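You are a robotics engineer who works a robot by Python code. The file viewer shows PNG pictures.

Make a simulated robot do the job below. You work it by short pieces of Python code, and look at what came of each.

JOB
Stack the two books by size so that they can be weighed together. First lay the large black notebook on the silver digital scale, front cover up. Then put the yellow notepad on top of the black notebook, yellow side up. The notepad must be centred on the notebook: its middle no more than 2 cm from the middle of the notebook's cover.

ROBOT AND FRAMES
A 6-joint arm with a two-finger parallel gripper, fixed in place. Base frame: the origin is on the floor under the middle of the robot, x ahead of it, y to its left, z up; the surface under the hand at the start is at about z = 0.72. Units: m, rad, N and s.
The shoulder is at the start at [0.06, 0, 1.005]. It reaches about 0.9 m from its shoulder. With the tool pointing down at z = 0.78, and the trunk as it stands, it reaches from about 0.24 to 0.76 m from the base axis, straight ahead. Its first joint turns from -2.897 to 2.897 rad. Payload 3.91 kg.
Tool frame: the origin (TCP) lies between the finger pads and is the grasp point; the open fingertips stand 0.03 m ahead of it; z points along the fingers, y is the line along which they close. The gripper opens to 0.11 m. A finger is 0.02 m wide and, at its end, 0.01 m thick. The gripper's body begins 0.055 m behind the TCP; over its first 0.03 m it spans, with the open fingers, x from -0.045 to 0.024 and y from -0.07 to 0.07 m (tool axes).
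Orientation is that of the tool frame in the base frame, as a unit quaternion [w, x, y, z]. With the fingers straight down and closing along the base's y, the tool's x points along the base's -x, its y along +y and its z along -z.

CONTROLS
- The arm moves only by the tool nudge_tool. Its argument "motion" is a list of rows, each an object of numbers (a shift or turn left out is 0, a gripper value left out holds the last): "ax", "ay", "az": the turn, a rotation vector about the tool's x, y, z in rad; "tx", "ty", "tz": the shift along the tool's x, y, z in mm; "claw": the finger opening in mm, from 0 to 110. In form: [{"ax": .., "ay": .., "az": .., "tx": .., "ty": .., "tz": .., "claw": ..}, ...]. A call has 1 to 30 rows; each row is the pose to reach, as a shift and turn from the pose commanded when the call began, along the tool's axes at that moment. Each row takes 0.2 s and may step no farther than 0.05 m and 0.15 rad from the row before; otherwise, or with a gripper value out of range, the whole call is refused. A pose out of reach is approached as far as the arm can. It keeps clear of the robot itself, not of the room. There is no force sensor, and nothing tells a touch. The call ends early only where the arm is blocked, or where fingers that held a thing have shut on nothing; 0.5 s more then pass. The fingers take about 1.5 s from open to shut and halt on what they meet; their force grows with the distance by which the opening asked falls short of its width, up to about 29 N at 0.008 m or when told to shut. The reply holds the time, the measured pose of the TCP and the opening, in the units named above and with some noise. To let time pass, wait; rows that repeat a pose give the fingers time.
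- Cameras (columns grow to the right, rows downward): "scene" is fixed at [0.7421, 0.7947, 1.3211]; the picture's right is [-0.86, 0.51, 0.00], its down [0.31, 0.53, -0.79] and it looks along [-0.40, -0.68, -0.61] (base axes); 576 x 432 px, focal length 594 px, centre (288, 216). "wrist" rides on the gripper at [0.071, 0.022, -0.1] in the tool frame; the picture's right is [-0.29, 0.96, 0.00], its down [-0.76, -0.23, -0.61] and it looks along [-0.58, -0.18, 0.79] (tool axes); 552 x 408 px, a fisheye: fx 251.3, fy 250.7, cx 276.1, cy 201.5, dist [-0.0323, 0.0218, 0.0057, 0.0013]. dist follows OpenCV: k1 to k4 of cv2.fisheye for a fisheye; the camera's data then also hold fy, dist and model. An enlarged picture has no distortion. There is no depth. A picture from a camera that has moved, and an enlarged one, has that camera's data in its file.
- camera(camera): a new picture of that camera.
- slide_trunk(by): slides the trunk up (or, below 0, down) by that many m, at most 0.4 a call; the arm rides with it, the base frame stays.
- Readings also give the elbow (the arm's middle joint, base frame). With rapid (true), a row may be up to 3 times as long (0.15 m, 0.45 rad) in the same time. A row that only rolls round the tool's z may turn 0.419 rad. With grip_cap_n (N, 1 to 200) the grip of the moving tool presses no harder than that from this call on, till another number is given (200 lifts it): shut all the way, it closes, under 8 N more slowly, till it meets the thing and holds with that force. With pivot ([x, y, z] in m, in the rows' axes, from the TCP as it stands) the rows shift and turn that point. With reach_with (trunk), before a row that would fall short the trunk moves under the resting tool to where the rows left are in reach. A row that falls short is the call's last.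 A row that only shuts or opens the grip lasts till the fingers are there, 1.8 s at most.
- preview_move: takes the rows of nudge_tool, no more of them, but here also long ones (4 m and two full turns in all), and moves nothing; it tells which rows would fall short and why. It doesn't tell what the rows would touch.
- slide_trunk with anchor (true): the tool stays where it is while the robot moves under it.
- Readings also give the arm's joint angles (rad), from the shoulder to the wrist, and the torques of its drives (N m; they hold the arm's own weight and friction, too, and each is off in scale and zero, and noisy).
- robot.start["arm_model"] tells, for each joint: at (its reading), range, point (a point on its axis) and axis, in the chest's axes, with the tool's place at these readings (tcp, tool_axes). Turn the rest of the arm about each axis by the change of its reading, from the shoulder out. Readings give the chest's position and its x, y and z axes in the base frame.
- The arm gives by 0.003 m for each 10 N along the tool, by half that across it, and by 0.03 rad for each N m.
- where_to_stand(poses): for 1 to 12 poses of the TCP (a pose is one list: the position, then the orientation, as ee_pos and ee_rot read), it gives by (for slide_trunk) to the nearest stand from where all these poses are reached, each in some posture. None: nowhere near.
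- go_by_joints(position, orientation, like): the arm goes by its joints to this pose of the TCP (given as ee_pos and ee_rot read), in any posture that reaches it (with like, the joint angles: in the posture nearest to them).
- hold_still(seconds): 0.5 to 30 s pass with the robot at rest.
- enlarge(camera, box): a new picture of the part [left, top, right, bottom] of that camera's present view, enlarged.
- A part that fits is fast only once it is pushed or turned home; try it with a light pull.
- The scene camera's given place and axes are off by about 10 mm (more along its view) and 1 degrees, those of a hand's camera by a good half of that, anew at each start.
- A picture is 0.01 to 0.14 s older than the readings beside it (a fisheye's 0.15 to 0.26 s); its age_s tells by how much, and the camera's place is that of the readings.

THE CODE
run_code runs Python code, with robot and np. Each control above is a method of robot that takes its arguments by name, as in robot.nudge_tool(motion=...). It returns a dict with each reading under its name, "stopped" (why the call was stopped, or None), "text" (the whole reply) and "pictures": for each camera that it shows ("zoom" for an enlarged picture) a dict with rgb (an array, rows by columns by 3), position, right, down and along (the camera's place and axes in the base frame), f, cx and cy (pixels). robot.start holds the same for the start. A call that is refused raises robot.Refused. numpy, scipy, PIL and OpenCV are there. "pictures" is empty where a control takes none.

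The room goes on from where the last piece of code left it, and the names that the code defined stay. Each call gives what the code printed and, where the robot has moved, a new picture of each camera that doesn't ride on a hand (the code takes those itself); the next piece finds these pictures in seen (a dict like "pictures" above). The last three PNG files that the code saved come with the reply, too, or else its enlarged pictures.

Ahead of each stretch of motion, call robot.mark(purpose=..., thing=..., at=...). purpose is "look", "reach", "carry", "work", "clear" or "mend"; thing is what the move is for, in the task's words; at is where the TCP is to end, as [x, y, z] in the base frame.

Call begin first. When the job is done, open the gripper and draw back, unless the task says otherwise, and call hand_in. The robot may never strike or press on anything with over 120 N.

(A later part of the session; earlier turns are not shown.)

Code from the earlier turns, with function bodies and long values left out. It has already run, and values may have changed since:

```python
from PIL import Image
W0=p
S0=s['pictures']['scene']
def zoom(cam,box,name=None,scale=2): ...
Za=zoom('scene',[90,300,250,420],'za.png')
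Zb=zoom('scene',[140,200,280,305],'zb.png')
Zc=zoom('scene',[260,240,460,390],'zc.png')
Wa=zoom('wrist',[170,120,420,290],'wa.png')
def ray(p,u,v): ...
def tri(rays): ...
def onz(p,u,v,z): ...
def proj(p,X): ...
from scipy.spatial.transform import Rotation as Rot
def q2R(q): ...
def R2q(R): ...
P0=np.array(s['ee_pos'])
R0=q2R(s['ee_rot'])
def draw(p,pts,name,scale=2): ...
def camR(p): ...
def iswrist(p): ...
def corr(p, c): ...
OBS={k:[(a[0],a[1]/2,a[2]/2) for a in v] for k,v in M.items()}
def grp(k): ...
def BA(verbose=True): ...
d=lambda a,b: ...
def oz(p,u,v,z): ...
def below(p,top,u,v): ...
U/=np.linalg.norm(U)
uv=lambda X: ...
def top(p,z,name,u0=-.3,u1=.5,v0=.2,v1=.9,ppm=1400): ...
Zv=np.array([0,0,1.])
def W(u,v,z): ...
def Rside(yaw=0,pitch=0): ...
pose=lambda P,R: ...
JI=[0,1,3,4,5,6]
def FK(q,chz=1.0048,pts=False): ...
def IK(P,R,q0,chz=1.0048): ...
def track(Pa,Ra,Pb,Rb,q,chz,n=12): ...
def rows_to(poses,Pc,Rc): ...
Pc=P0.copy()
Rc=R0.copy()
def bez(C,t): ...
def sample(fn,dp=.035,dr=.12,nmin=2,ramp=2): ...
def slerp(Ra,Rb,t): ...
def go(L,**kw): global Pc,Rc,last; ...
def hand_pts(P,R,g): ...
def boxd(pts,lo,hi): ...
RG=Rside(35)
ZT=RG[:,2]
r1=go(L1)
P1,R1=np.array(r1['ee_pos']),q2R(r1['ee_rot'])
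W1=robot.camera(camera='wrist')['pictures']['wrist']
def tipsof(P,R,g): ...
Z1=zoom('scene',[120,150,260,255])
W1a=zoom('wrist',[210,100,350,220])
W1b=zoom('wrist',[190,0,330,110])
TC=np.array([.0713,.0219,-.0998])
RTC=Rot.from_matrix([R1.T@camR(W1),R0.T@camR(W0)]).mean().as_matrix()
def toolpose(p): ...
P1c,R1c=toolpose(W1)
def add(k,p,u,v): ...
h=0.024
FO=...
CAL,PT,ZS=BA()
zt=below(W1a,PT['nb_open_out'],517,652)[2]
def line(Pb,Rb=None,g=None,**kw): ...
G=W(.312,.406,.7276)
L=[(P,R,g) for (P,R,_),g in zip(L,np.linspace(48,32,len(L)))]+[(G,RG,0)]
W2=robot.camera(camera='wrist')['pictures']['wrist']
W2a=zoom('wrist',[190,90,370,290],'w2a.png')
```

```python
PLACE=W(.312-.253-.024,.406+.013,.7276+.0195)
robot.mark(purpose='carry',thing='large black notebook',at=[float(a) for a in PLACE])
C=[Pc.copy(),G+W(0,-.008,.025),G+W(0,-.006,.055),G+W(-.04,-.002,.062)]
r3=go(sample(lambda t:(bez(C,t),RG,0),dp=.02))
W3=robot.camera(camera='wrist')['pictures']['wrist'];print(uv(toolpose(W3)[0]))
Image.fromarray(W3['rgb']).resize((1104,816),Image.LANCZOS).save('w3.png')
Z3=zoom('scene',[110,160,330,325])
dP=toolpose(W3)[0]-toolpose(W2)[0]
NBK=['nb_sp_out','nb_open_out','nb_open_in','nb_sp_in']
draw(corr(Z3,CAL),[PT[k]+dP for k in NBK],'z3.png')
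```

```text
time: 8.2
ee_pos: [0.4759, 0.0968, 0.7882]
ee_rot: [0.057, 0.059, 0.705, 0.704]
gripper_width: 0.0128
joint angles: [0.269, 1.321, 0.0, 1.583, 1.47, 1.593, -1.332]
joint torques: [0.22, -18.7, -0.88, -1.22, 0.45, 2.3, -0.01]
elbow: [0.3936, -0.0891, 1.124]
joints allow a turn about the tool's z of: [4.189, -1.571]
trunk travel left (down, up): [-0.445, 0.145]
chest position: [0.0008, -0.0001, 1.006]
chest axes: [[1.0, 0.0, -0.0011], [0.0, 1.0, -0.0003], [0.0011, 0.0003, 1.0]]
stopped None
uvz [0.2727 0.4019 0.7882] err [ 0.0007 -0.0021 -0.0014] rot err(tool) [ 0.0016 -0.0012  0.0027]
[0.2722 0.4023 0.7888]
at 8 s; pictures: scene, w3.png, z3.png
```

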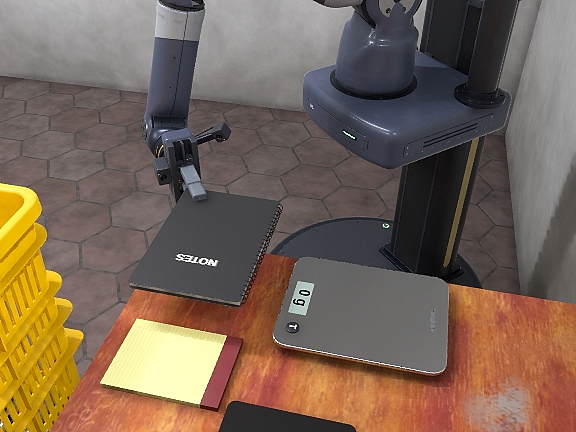

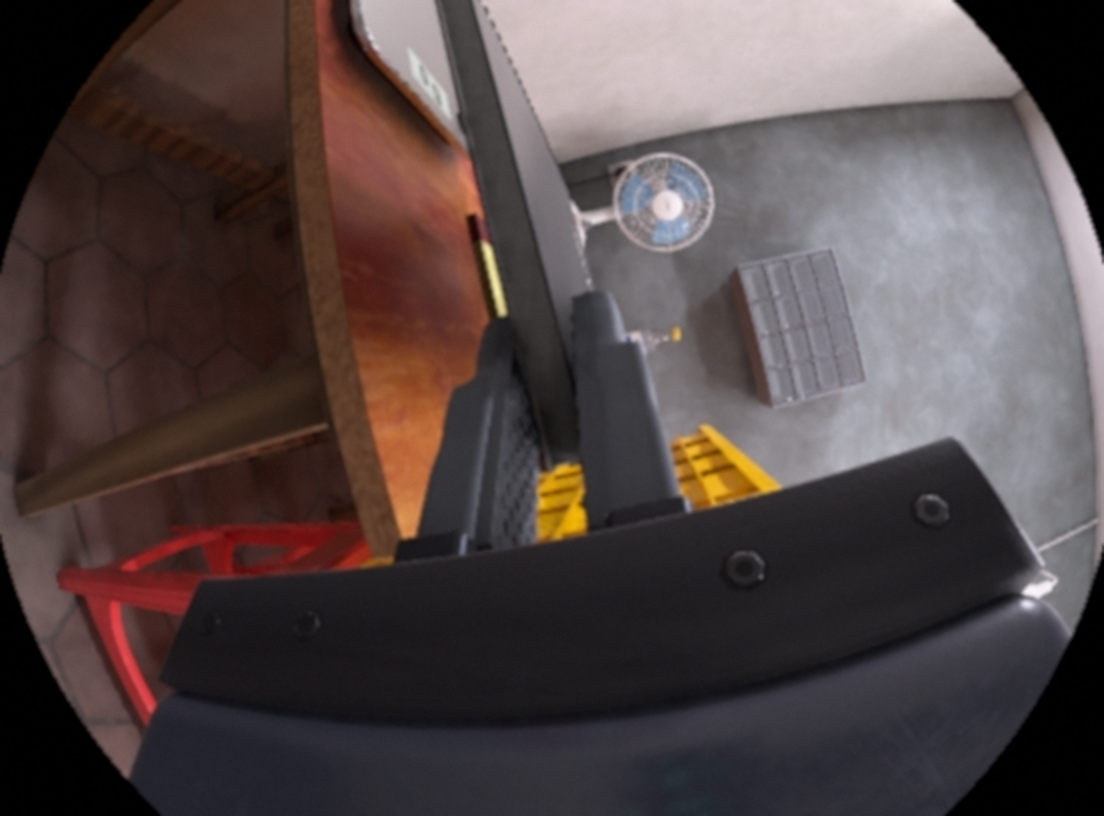

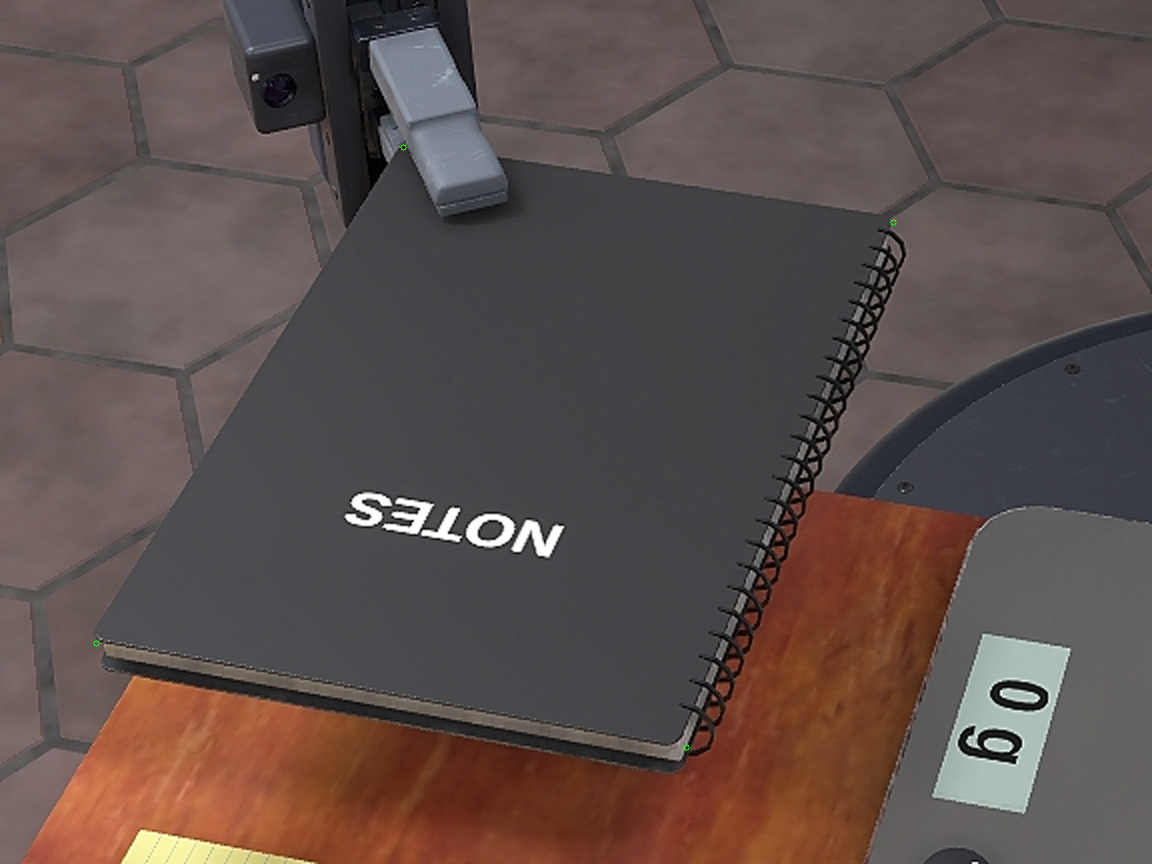

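```python
P2c,R2c=toolpose(W2)
def ontool(p,u,v,x=.0094):
    Pt,Rt=toolpose(p);o,dd=ray(corr(p,CAL),u/2,v/2);o=Rt.T@(o-Pt);dd=Rt.T@dd
    return o+dd*(x-o[0])/dd[0]
for px in [(578,360),(665,345),(712,470),(750,480),(850,860),(360,440),(338,560),(280,595),(180,965)]: print(px,ontool(W2a,*px))
for nm,px in dict(near1=(400,114),near2=(950,205),far1=(200,617),far2=(900,751),disp1=(185,195),disp2=(90,490),back1=(1087,300),back2=(1078,680)).items():
    print(nm,uv(oz(Zc,*px,ZS[1])))
print(uv(oz(Wa,425,60,ZS[1])))
PLACE=W(.041,.4185,.7468)
C=[Pc.copy(),W(.15,.412,.795),W(.03,.4185,.80),PLACE+.03*Zv,PLACE]
L4=sample(lambda t:(bez(C,t),RG,0),dp=.028,ramp=4)
for P,_,_ in L4: print(uv(P))
print(robot.preview_move(motion=rows_to(L4+[(PLACE-.025*ZT,RG,22),(PLACE-.05*ZT,RG,22)],Pc,Rc))['text'])
```

```text
(578, 360) [0.0094 0.0074 0.0296]
(665, 345) [0.0094 0.0164 0.0274]
(712, 470) [0.0094 0.018  0.002 ]
(750, 480) [ 0.0094  0.0208 -0.001 ]
(850, 860) [ 0.0094  0.0205 -0.0414]
(360, 440) [ 0.0094 -0.0162  0.0254]
(338, 560) [ 0.0094 -0.0158  0.0033]
(280, 595) [ 0.0094 -0.0208  0.    ]
(180, 965) [ 0.0094 -0.0208 -0.0392]
near1 [0.0546 0.4516 0.7397]
near2 [-0.082   0.4528  0.7397]
far1 [0.0696 0.6183 0.7397]
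far2 [-0.0795  0.6192  0.7397]
disp1 [0.1009 0.4925 0.7397]
disp2 [0.1011 0.5892 0.7397]
back1 [-0.1153  0.478   0.7397]
back2 [-0.1152  0.5922  0.7397]
[0.07   0.4504 0.7397]
[0.2668 0.4043 0.7898]
[0.2565 0.405  0.7903]
[0.2409 0.406  0.7909]
[0.2202 0.4073 0.7918]
[0.1944 0.4089 0.7926]
[0.1685 0.4105 0.7932]
[0.1426 0.4121 0.7933]
[0.1167 0.4137 0.7927]
[0.0908 0.4152 0.7907]
[0.0654 0.4168 0.7859]
[0.0473 0.418  0.7763]
[0.0411 0.4184 0.7624]
[0.0409 0.4185 0.752 ]
[0.041  0.4185 0.7468]
every row is in reach
at 8 s; pictures: scene
```

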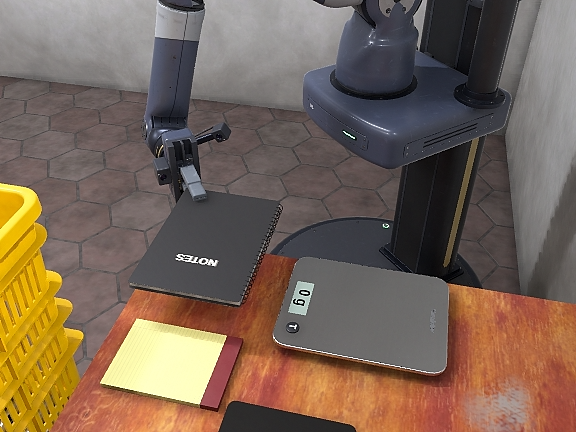

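```python
PLACE=W(.041,.418,.7472)
robot.mark(purpose='carry',thing='large black notebook',at=[float(a) for a in PLACE])
C=[Pc.copy(),W(.15,.412,.795),W(.03,.418,.80),PLACE+.03*Zv,PLACE+.002*Zv]
L4=sample(lambda t:(bez(C,t),RG,0),dp=.028,ramp=4)+[(PLACE,RG,0)]
r4=go(L4)
W4=robot.camera(camera='wrist')['pictures']['wrist'];print(uv(toolpose(W4)[0]))
W4a=zoom('wrist',[170,10,370,250],'w4a.png')
Z4=zoom('scene',[250,210,490,390],'z4.png')
```

```text
time: 12.0
ee_pos: [0.3211, 0.2689, 0.7481]
ee_rot: [0.058, 0.059, 0.704, 0.705]
gripper_width: 0.0128
joint angles: [-0.283, 1.497, 0.0, 1.934, 2.002, 1.698, -1.836]
joint torques: [0.46, -16.01, -1.25, 2.6, -0.89, 2.36, 0.0]
elbow: [0.4065, 0.0983, 1.0624]
joints allow a turn about the tool's z of: [4.712, -1.047]
trunk travel left (down, up): [-0.445, 0.145]
chest position: [0.0016, 0.0006, 1.0049]
chest axes: [[1.0, 0.0, -0.0009], [0.0, 1.0, -0.0009], [0.0009, 0.0009, 1.0]]
stopped None
uvz [0.0417 0.4167 0.7481] err [ 0.0007 -0.0013  0.0009] rot err(tool) [-0.0013 -0.0026  0.0015]
[0.0416 0.4176 0.7474]
at 12 s; pictures: scene, w4a.png, z4.png
```

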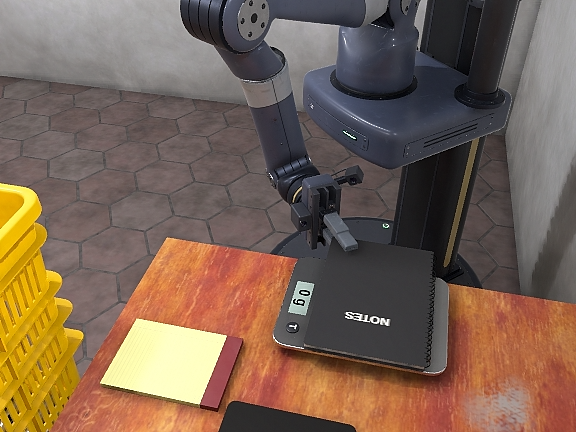

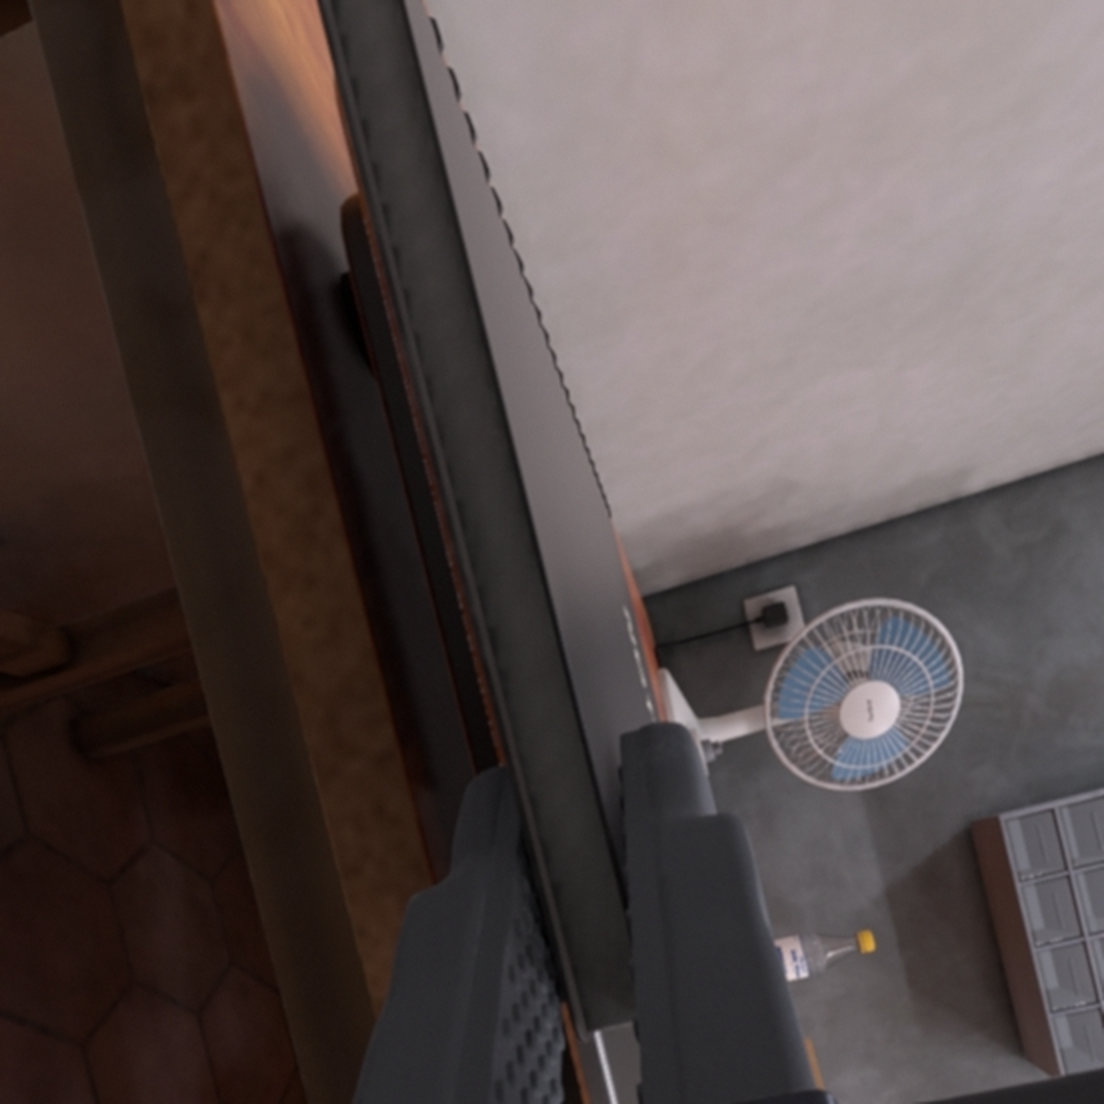

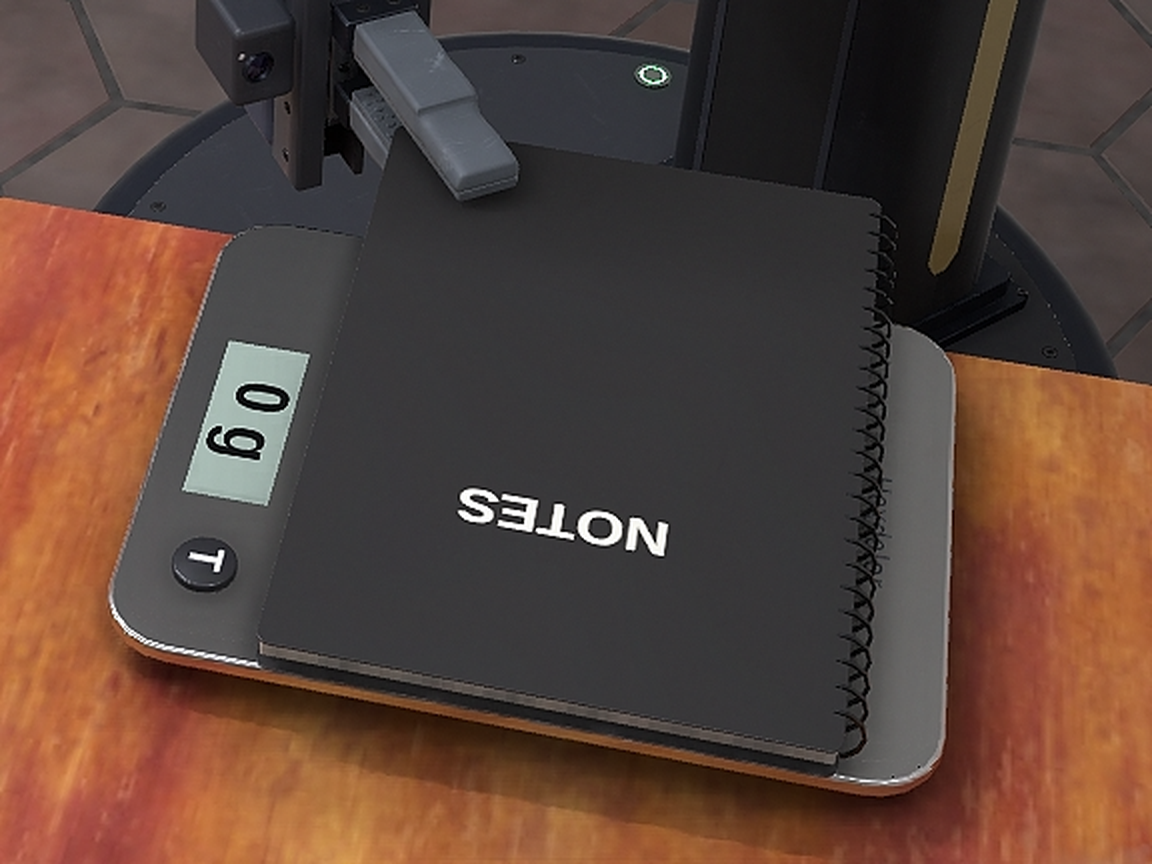

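```python
PL2=PLACE-.0014*Zv
OUT=PL2-.05*ZT+.008*U
robot.mark(purpose='clear',thing='large black notebook',at=[float(a) for a in OUT])
L5=[(PL2,RG,0),(PL2,RG,23)]+[(PL2+(OUT-PL2)*t,RG,g) for t,g in((.15,23),(.45,23),(.8,28),(1,36))]
print(robot.preview_move(motion=rows_to(L5,Pc,Rc))['text'])
r5=go(L5)
W5=robot.camera(camera='wrist')['pictures']['wrist'];print(uv(toolpose(W5)[0]))
W5a=zoom('wrist',[190,10,350,200],'w5a.png')
Z5=zoom('scene',[240,200,490,388],'z5.png')
Z5p=zoom('scene',[90,300,250,420],'z5p.png')
```

```text
every row is in reach
time: 13.9
ee_pos: [0.3179, 0.2135, 0.7476]
ee_rot: [0.058, 0.059, 0.704, 0.705]
gripper_width: 0.036
joint angles: [-0.049, 1.515, 0.0, 1.96, 1.773, 1.641, -1.897]
joint torques: [-0.27, -14.68, -1.27, 2.9, -0.49, 1.19, 0.06]
elbow: [0.4204, 0.0154, 1.0541]
joints allow a turn about the tool's z of: [4.887, -1.047]
trunk travel left (down, up): [-0.445, 0.145]
chest position: [0.0015, 0.0003, 1.0049]
chest axes: [[1.0, 0.0001, -0.0008], [-0.0001, 1.0, -0.0006], [0.0008, 0.0006, 1.0]]
stopped None
uvz [0.0781 0.3749 0.7476] err [ 0.0004 -0.0022  0.0018] rot err(tool) [-0.0013 -0.0026  0.0015]
[0.0783 0.3747 0.7476]
at 14 s; pictures: scene, w5a.png, z5.png, z5p.png
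```

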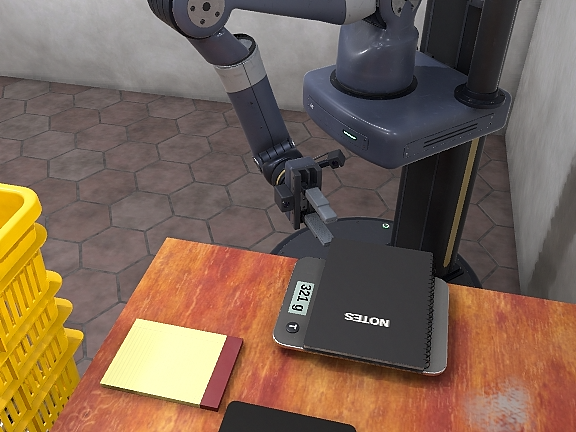

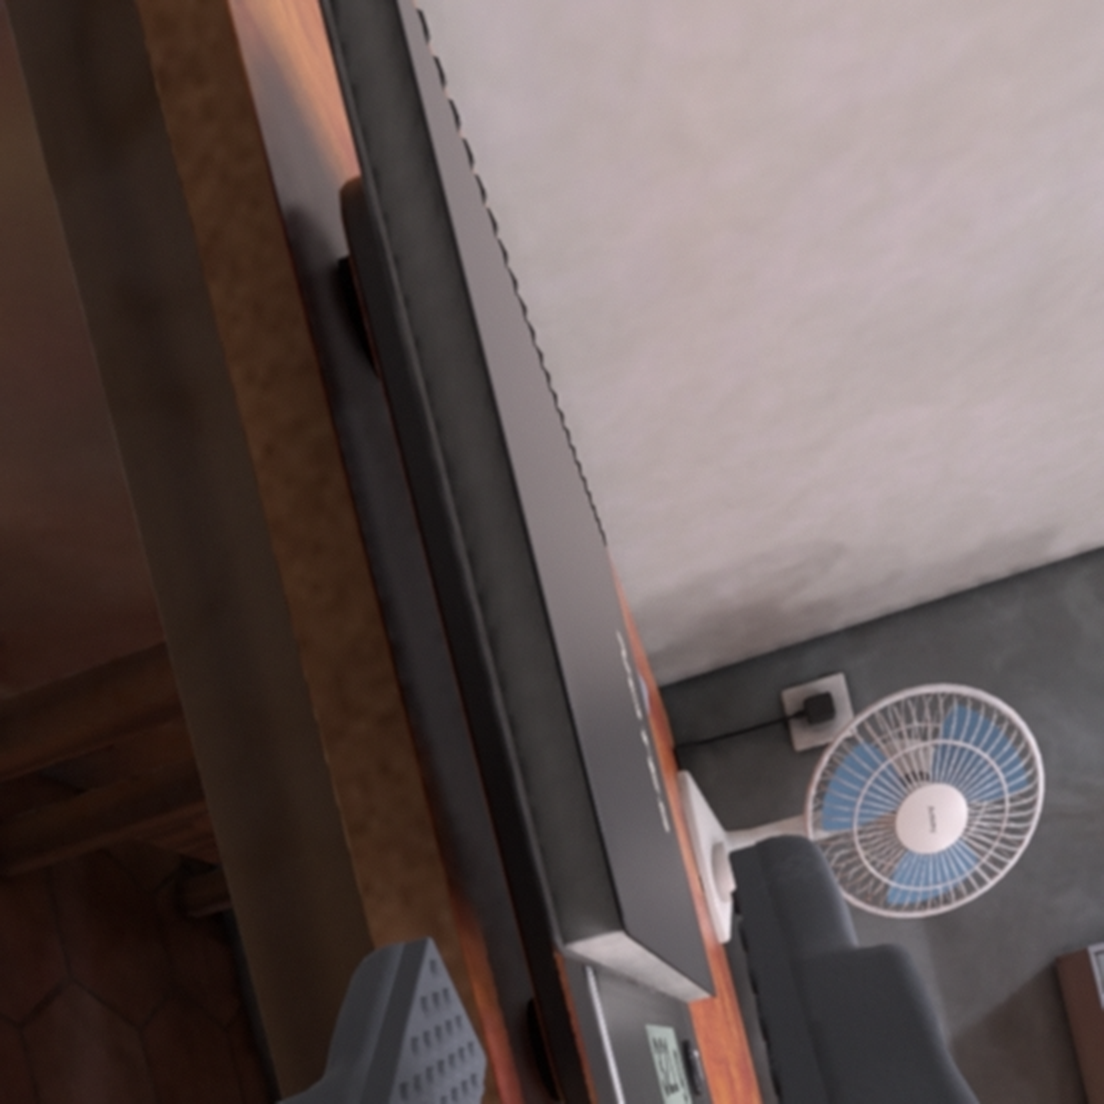

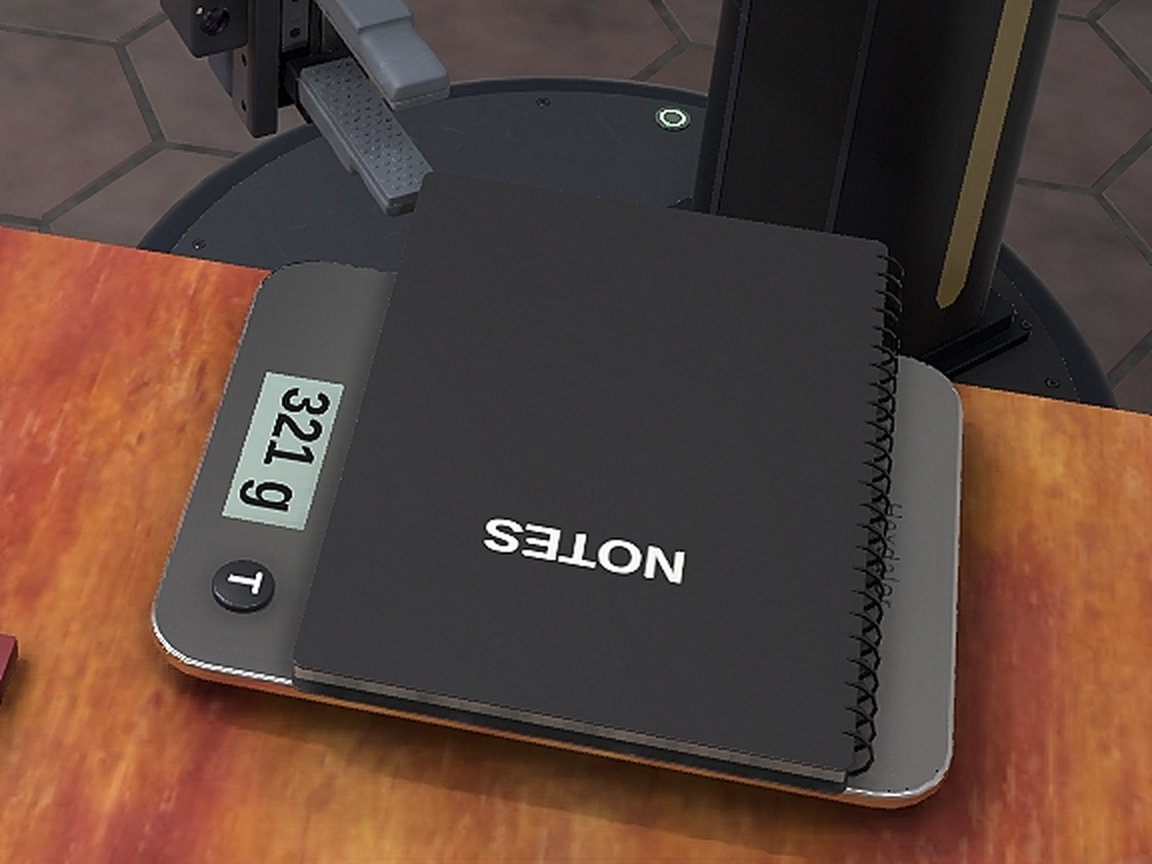

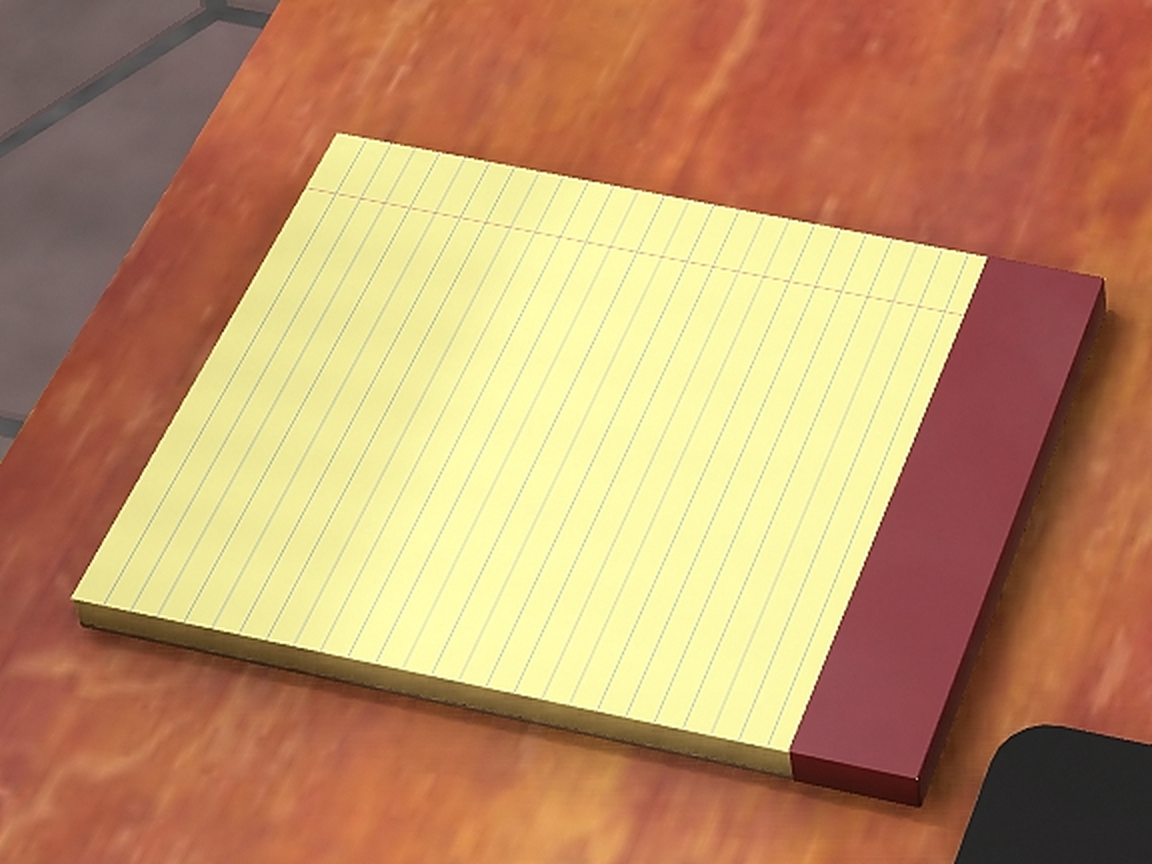

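```python
P5c,R5c=toolpose(W5);P4c,R4c=toolpose(W4);P3c,R3c=toolpose(W3)
FO+=[(Z5,393/2,110/2,P5c,R5c,-1,.0185),(Z5,450/2,96/2,P5c,R5c,1,.0185),(Z5,390/2,203/2,P5c,R5c,-1,-.0185),
     (Z4,460/2,201/2,P4c,R4c,-1,.007),(Z4,518/2,186/2,P4c,R4c,1,.007),(Z3,443/2,217/2,P3c,R3c,-1,.007),(Z3,508/2,203/2,P3c,R3c,1,.007)]
CAL,PT,ZS=BA(False);print(CAL,ZS)
PADPX=[(1104,278),(919,778),(71,599),(337,134)]
pc=np.array([uv(oz(Z5p,*px,ZS[0])) for px in PADPX]);print(pc,pc.mean(0))
RD=Rside(0,90);HOV=W(pc[:,0].mean(),pc[:,1].mean()+.001,.778)
C=[Pc.copy(),W(.12,.37,.81),W(.19,.56,.87),HOV+.07*Zv,HOV]
Ra=Rc.copy()
L6=sample(lambda t:(bez(C,t),slerp(Ra,RD,t/.8),36+74*np.clip((t-.05)/.55,0,1)),ramp=3)
q=np.array(r5['joint angles'])
for P,R,g in L6:
    hp=hand_pts(P,R,g);q,e=IK(P,R,q)
    print(uv(P),round(g),round(boxd(hp,(-.1,.414,.74),(.058,.625,.752)),3),round(boxd(hp,(-.115,.45,.72),(.101,.62,.742)),3),round(boxd(hp,(-1,.44,0),(.314,1,.729)),3),np.round(q[JI],2))
print(robot.preview_move(motion=rows_to(L6,Pc,Rc))['text'])
print(track(HOV,RD,W(-.018,.519,.782),Rside(-90,90),q,1.005))
X,e=tri([ray(corr(S0,CAL),38,203),ray(corr(W1,CAL),420,192)]);print('crate rim',uv(X),e)
```

```text
[-0.0013 -0.0066 -0.0011 -0.014   0.0151  0.0035 -0.0009 -0.0013  0.0148 -0.0035 -0.0035  0.0039] [0.7281 0.7395 0.732  0.72  ]
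[[0.1389 0.6113 0.7281]
 [0.1395 0.7158 0.7281]
 [0.2867 0.7151 0.7281]
 [0.2859 0.6108 0.7281]] [0.2127 0.6632 0.7281]
[0.0801 0.3769 0.7494] 36 0.018 0.043 0.033 [-0.05  1.49  1.97  1.79  1.62 -1.88]
[0.085  0.3778 0.7564] 36 0.019 0.043 0.034 [-0.05  1.44  2.01  1.82  1.57 -1.85]
[0.0927 0.3822 0.7668] 40 0.019 0.041 0.032 [-0.05  1.35  2.06  1.86  1.48 -1.78]
[0.1036 0.3929 0.7801] 48 0.025 0.034 0.028 [-0.07  1.22  2.1   1.92  1.36 -1.67]
[0.1147 0.4082 0.7926] 55 0.037 0.029 0.024 [-0.11  1.09  2.11  1.96  1.22 -1.53]
[0.126  0.427  0.8039] 63 0.051 0.027 0.024 [-0.16  0.97  2.09  1.97  1.06 -1.37]
[0.1371 0.4485 0.8139] 70 0.065 0.03 0.03 [-0.21  0.87  2.04  1.93  0.88 -1.17]
[0.1479 0.4719 0.8224] 78 0.078 0.042 0.036 [-0.26  0.81  1.97  1.82  0.72 -0.93]
[0.1582 0.4962 0.8292] 85 0.091 0.055 0.041 [-0.31  0.77  1.87  1.61  0.58 -0.62]
[0.1678 0.5209 0.8342] 93 0.103 0.067 0.047 [-0.35  0.77  1.75  1.28  0.5  -0.2 ]
[0.1767 0.5451 0.8372] 100 0.114 0.078 0.051 [-0.39  0.79  1.62  0.88  0.5   0.26]
[0.1848 0.5684 0.8382] 108 0.123 0.088 0.055 [-0.43  0.83  1.47  0.55  0.58  0.64]
[0.1918 0.5901 0.8371] 110 0.131 0.096 0.059 [-0.46  0.89  1.32  0.32  0.7   0.91]
[0.1979 0.6097 0.8339] 110 0.137 0.102 0.062 [-0.49  0.97  1.16  0.17  0.85  1.1 ]
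[0.2029 0.6268 0.8285] 110 0.142 0.106 0.063 [-0.51  1.05  0.98  0.07  1.02  1.22]
[0.2071 0.642  0.8204] 110 0.144 0.108 0.061 [-0.53  1.16  0.8   0.    1.19  1.31]
[0.2114 0.6585 0.8022] 110 0.145 0.105 0.043 [-0.53  1.24  0.69  0.    1.21  1.31]
[0.2126 0.6636 0.7864] 110 0.137 0.103 0.027 [-0.53  1.28  0.65  0.    1.21  1.31]
[0.2127 0.6642 0.778 ] 110 0.13 0.102 0.019 [-0.53  1.3   0.65  0.    1.2   1.31]
every row is in reach
[-0.9255  0.9156  0.      1.4635 -0.      0.7623  3.2706]
crate rim [0.3888 0.6012 0.8944] [np.float64(0.0012232094213944277), np.float64(0.0012232094213944153)]
at 14 s; pictures: scene
```

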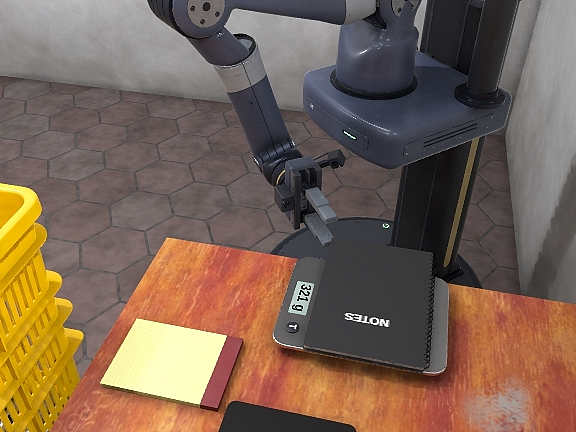

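```python
robot.mark(purpose='reach',thing='yellow notepad',at=[float(a) for a in W(pc[:,0].mean(),pc[:,1].mean(),.752)])
r6=go(L6)
W6=robot.camera(camera='wrist')['pictures']['wrist'];P6c,R6c=toolpose(W6);print(uv(P6c),Rot.from_matrix(RD.T@R6c).as_rotvec())
padW=[W(*a) for a in pc]
draw(corr(W6,CAL),padW+tipsof(P6c,R6c,.11),'w6.png')
Z6=zoom('scene',[85,270,275,413]);draw(corr(Z6,CAL),padW+tipsof(P6c,R6c,.11),'z6.png')
W6a=zoom('wrist',[140,40,440,290]);draw(corr(W6a,CAL),padW+tipsof(P6c,R6c,.11),'w6a.png')
```

```text
time: 18.1
ee_pos: [0.617, 0.3244, 0.7789]
ee_rot: [-0.001, 0.379, 0.926, -0.002]
gripper_width: 0.1072
joint angles: [-0.527, 1.286, 0.0, 0.658, 0.0, 1.197, 1.304]
joint torques: [-0.17, -23.21, -0.89, -7.26, -0.04, -0.09, 0.02]
elbow: [0.3557, 0.1758, 1.1347]
joints allow a turn about the tool's z of: [1.571, -4.189]
trunk travel left (down, up): [-0.445, 0.145]
chest position: [0.0019, 0.001, 1.0049]
chest axes: [[1.0, 0.0, -0.0012], [0.0, 1.0, -0.0013], [0.0012, 0.0013, 1.0]]
stopped None
uvz [0.2145 0.6633 0.7789] err [ 0.0018 -0.001   0.0009] rot err(tool) [0.0045 0.0003 0.003 ]
[0.2135 0.6631 0.7789] [ 0.0036 -0.0015  0.0014]
at 18 s; pictures: scene, w6.png, z6.png, w6a.png
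```

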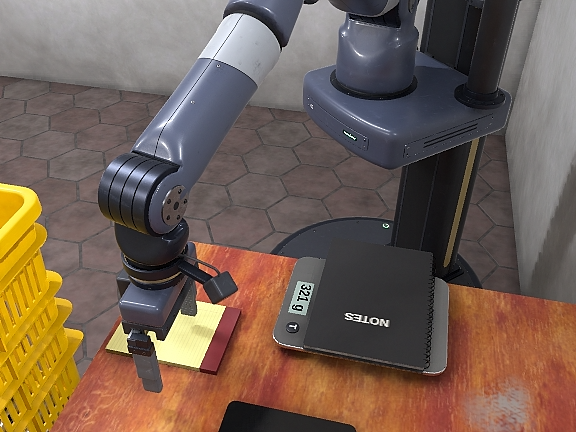

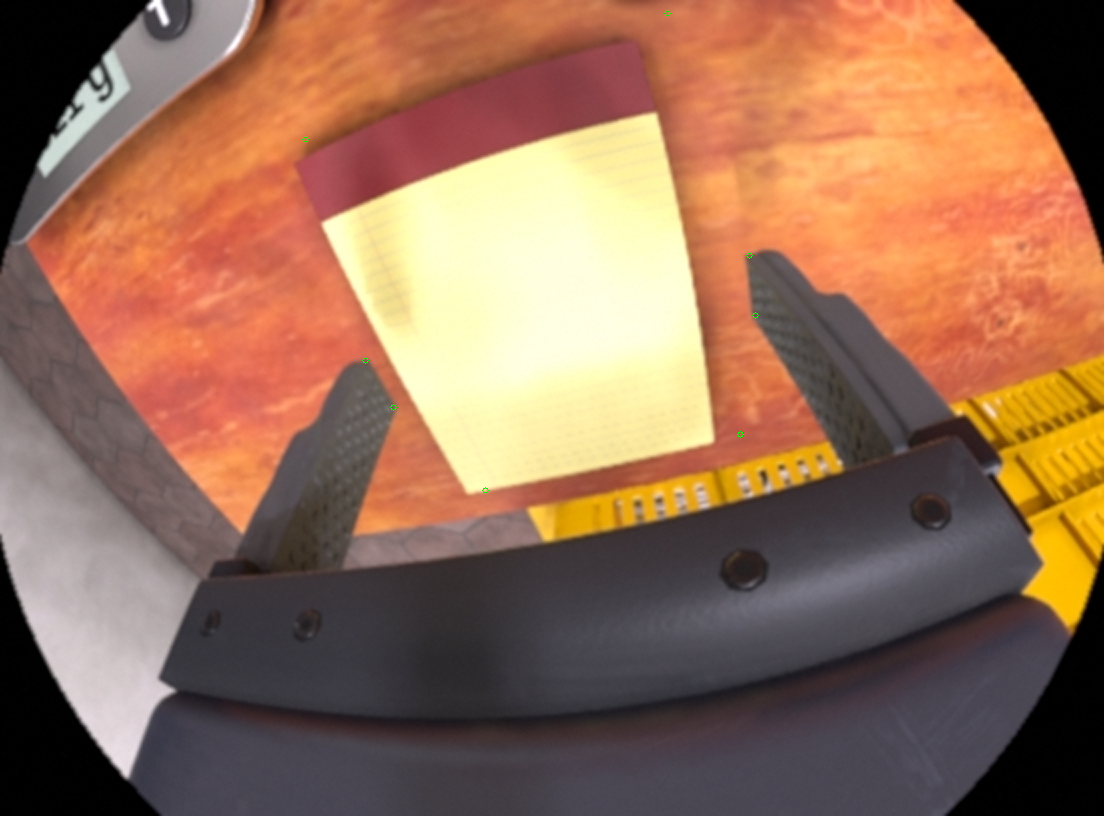

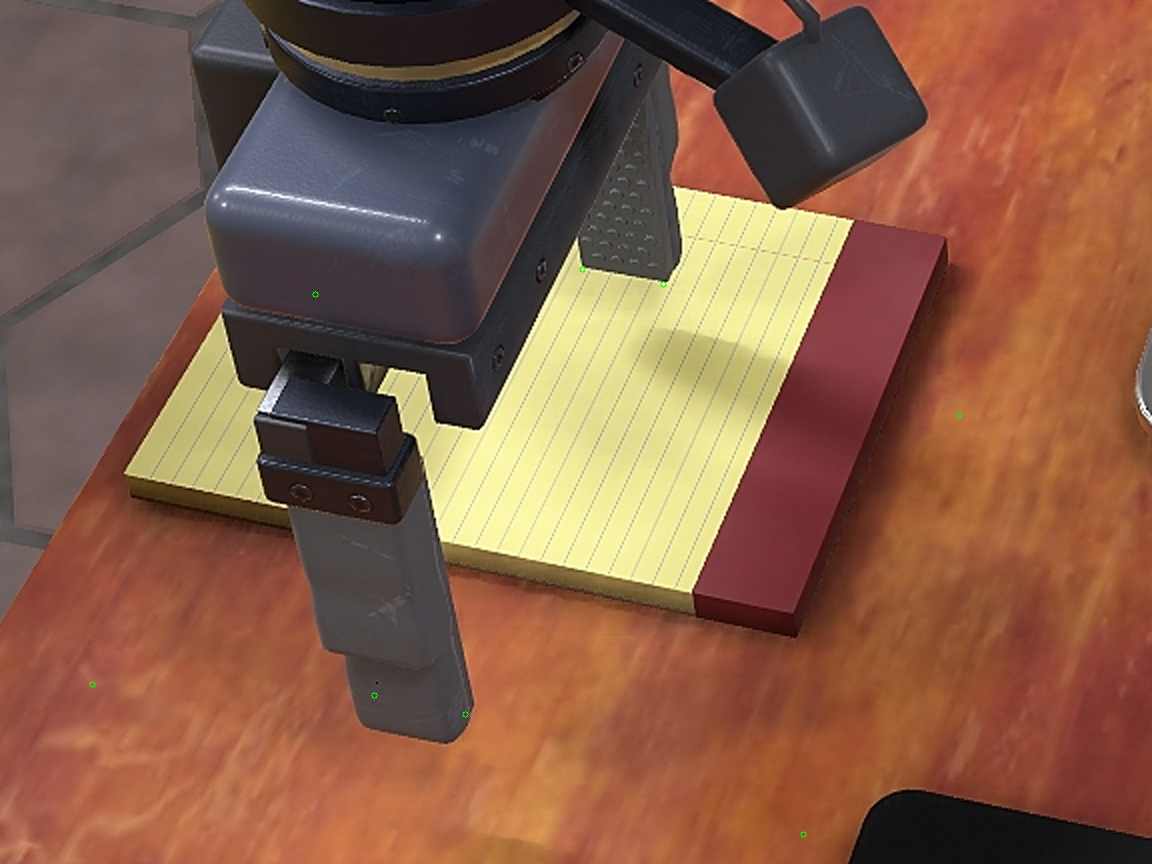

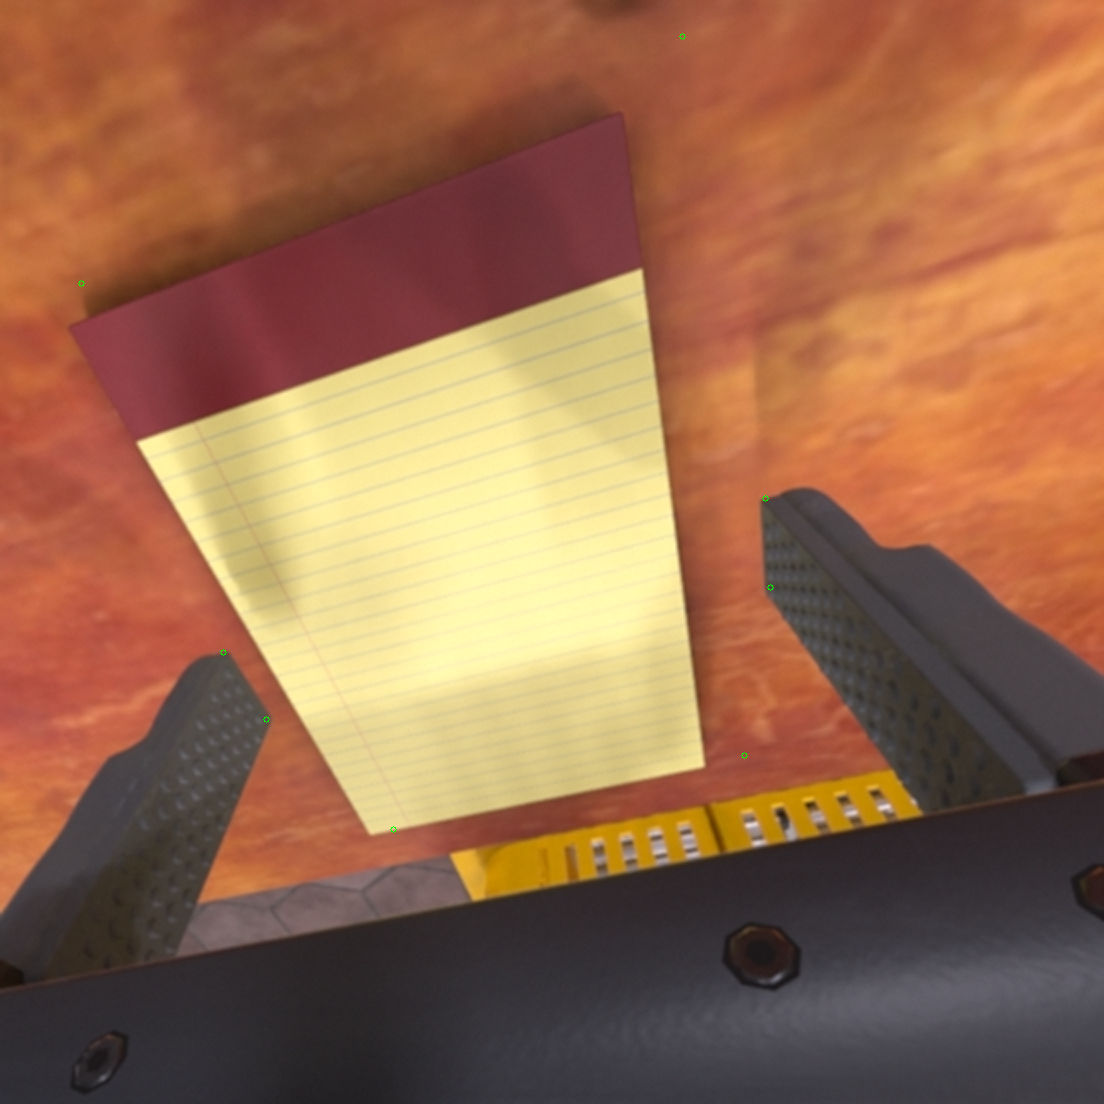

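```python
for nm,a,b in (('red_near',(946,237),(70,326)),('red_far',(795,613),(622,111)),('ry_near',(854,220),(137,442)),('ry_far',(693,594),(642,268)),('y_far',(124,474),(705,766))):
    X,e=tri([ray(corr(Z6,CAL),a[0]/2,a[1]/2),ray(corr(W6a,CAL),b[0]/2,b[1]/2)])
    print(nm,uv(X),np.round(e,4),'scene on plane',uv(oz(Z6,*a,ZS[0])),'wrist on plane',uv(oz(W6a,*b,ZS[0])))
c=robot.camera(camera='wrist');W7=c['pictures']['wrist'];print(c['text'],W7['age_s'],uv(toolpose(W7)[0]))
draw(corr(W7,CAL),padW+tipsof(P6c,R6c,.1075),'w7.png')
Z7=zoom('scene',[85,270,275,413]);draw(corr(Z7,CAL),padW+tipsof(P6c,R6c,.1075),'z7.png')
W7a=zoom('wrist',[100,40,440,290]);draw(corr(W7a,CAL),padW+tipsof(P6c,R6c,.1075),'w7a.png')
print(Z6['age_s'],W6a['age_s'],Z7['age_s'],W7a['age_s'])
```

```text
red_near [0.1401 0.6349 0.7981] [0.0104 0.0104] scene on plane [0.1557 0.5634 0.7281] wrist on plane [0.1439 0.6051 0.7281]
red_far [0.1452 0.6981 0.7712] [0.0013 0.0013] scene on plane [0.1569 0.6677 0.7281] wrist on plane [0.145  0.706  0.7281]
ry_near [0.1481 0.6571 0.83  ] [0.0069 0.0069] scene on plane [0.1773 0.5631 0.7281] wrist on plane [0.1649 0.6045 0.7281]
ry_far [0.1621 0.6986 0.7725] [0.0014 0.0014] scene on plane [0.1784 0.6679 0.7281] wrist on plane [0.166  0.7057 0.7281]
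y_far [0.2751 0.6964 0.7573] [0.0127 0.0127] scene on plane [0.3041 0.6658 0.7281] wrist on plane [0.2876 0.7044 0.7281]
taken 0.232 [0.2135 0.6631 0.7789]
0.099 0.232 0.099 0.232
at 18 s; pictures: w7.png, z7.png, w7a.png
```

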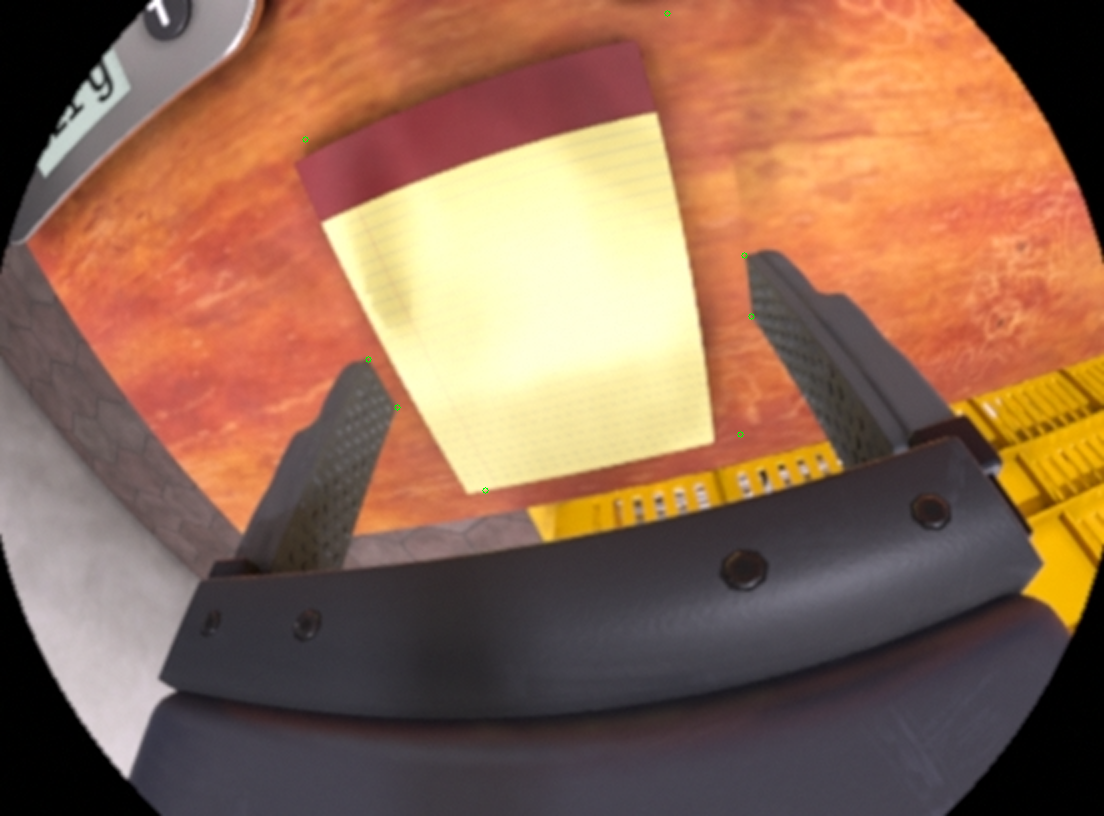

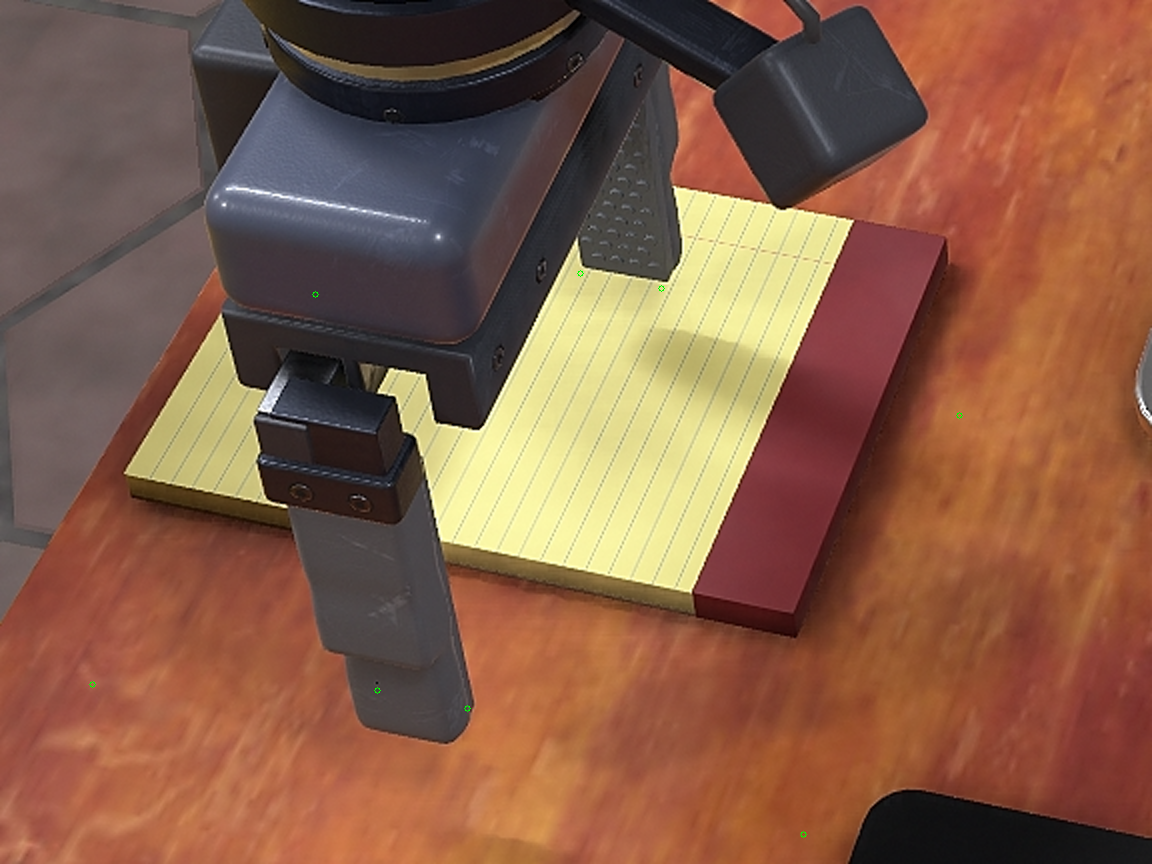

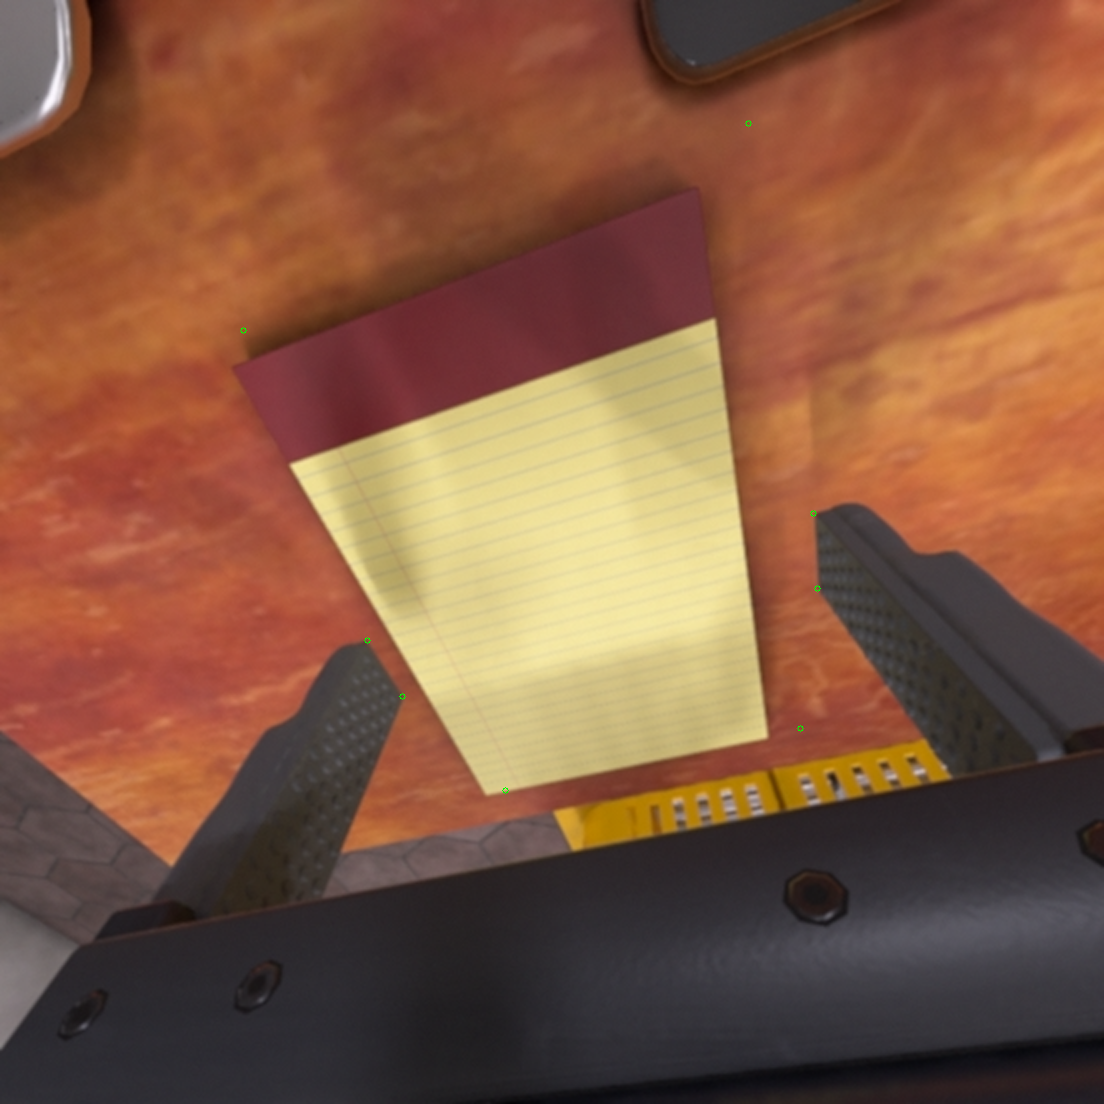

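```python
r7=robot.hold_still(seconds=0.5);print(r7['text'])
W7=robot.camera(camera='wrist')['pictures']['wrist'];P7c,R7c=toolpose(W7);print(uv(P7c))
Z7=zoom('scene',[85,250,275,393]);draw(corr(Z7,CAL),padW+tipsof(P7c,R7c,.1075),'z7.png')
W7a=zoom('wrist',[60,40,440,290]);draw(corr(W7a,CAL),padW+tipsof(P7c,R7c,.1075),'w7a.png')
draw(corr(W7,CAL),padW+tipsof(P7c,R7c,.1075),'w7.png')
```

```text
time: 18.6
ee_pos: [0.6169, 0.3245, 0.7794]
ee_rot: [0.0, 0.379, 0.926, -0.001]
gripper_width: 0.1072
joint angles: [-0.527, 1.285, 0.0, 0.66, 0.0, 1.196, 1.304]
joint torques: [0.34, -22.9, -0.9, -7.62, -0.11, -0.01, 0.04]
elbow: [0.3559, 0.1713, 1.1376]
trunk travel left (down, up): [-0.445, 0.145]
chest position: [0.0019, 0.001, 1.0049]
chest axes: [[1.0, 0.0, -0.0012], [0.0, 1.0, -0.0013], [0.0012, 0.0013, 1.0]]
[0.2134 0.6632 0.7793]
at 19 s; pictures: scene, z7.png, w7a.png, w7.png
```

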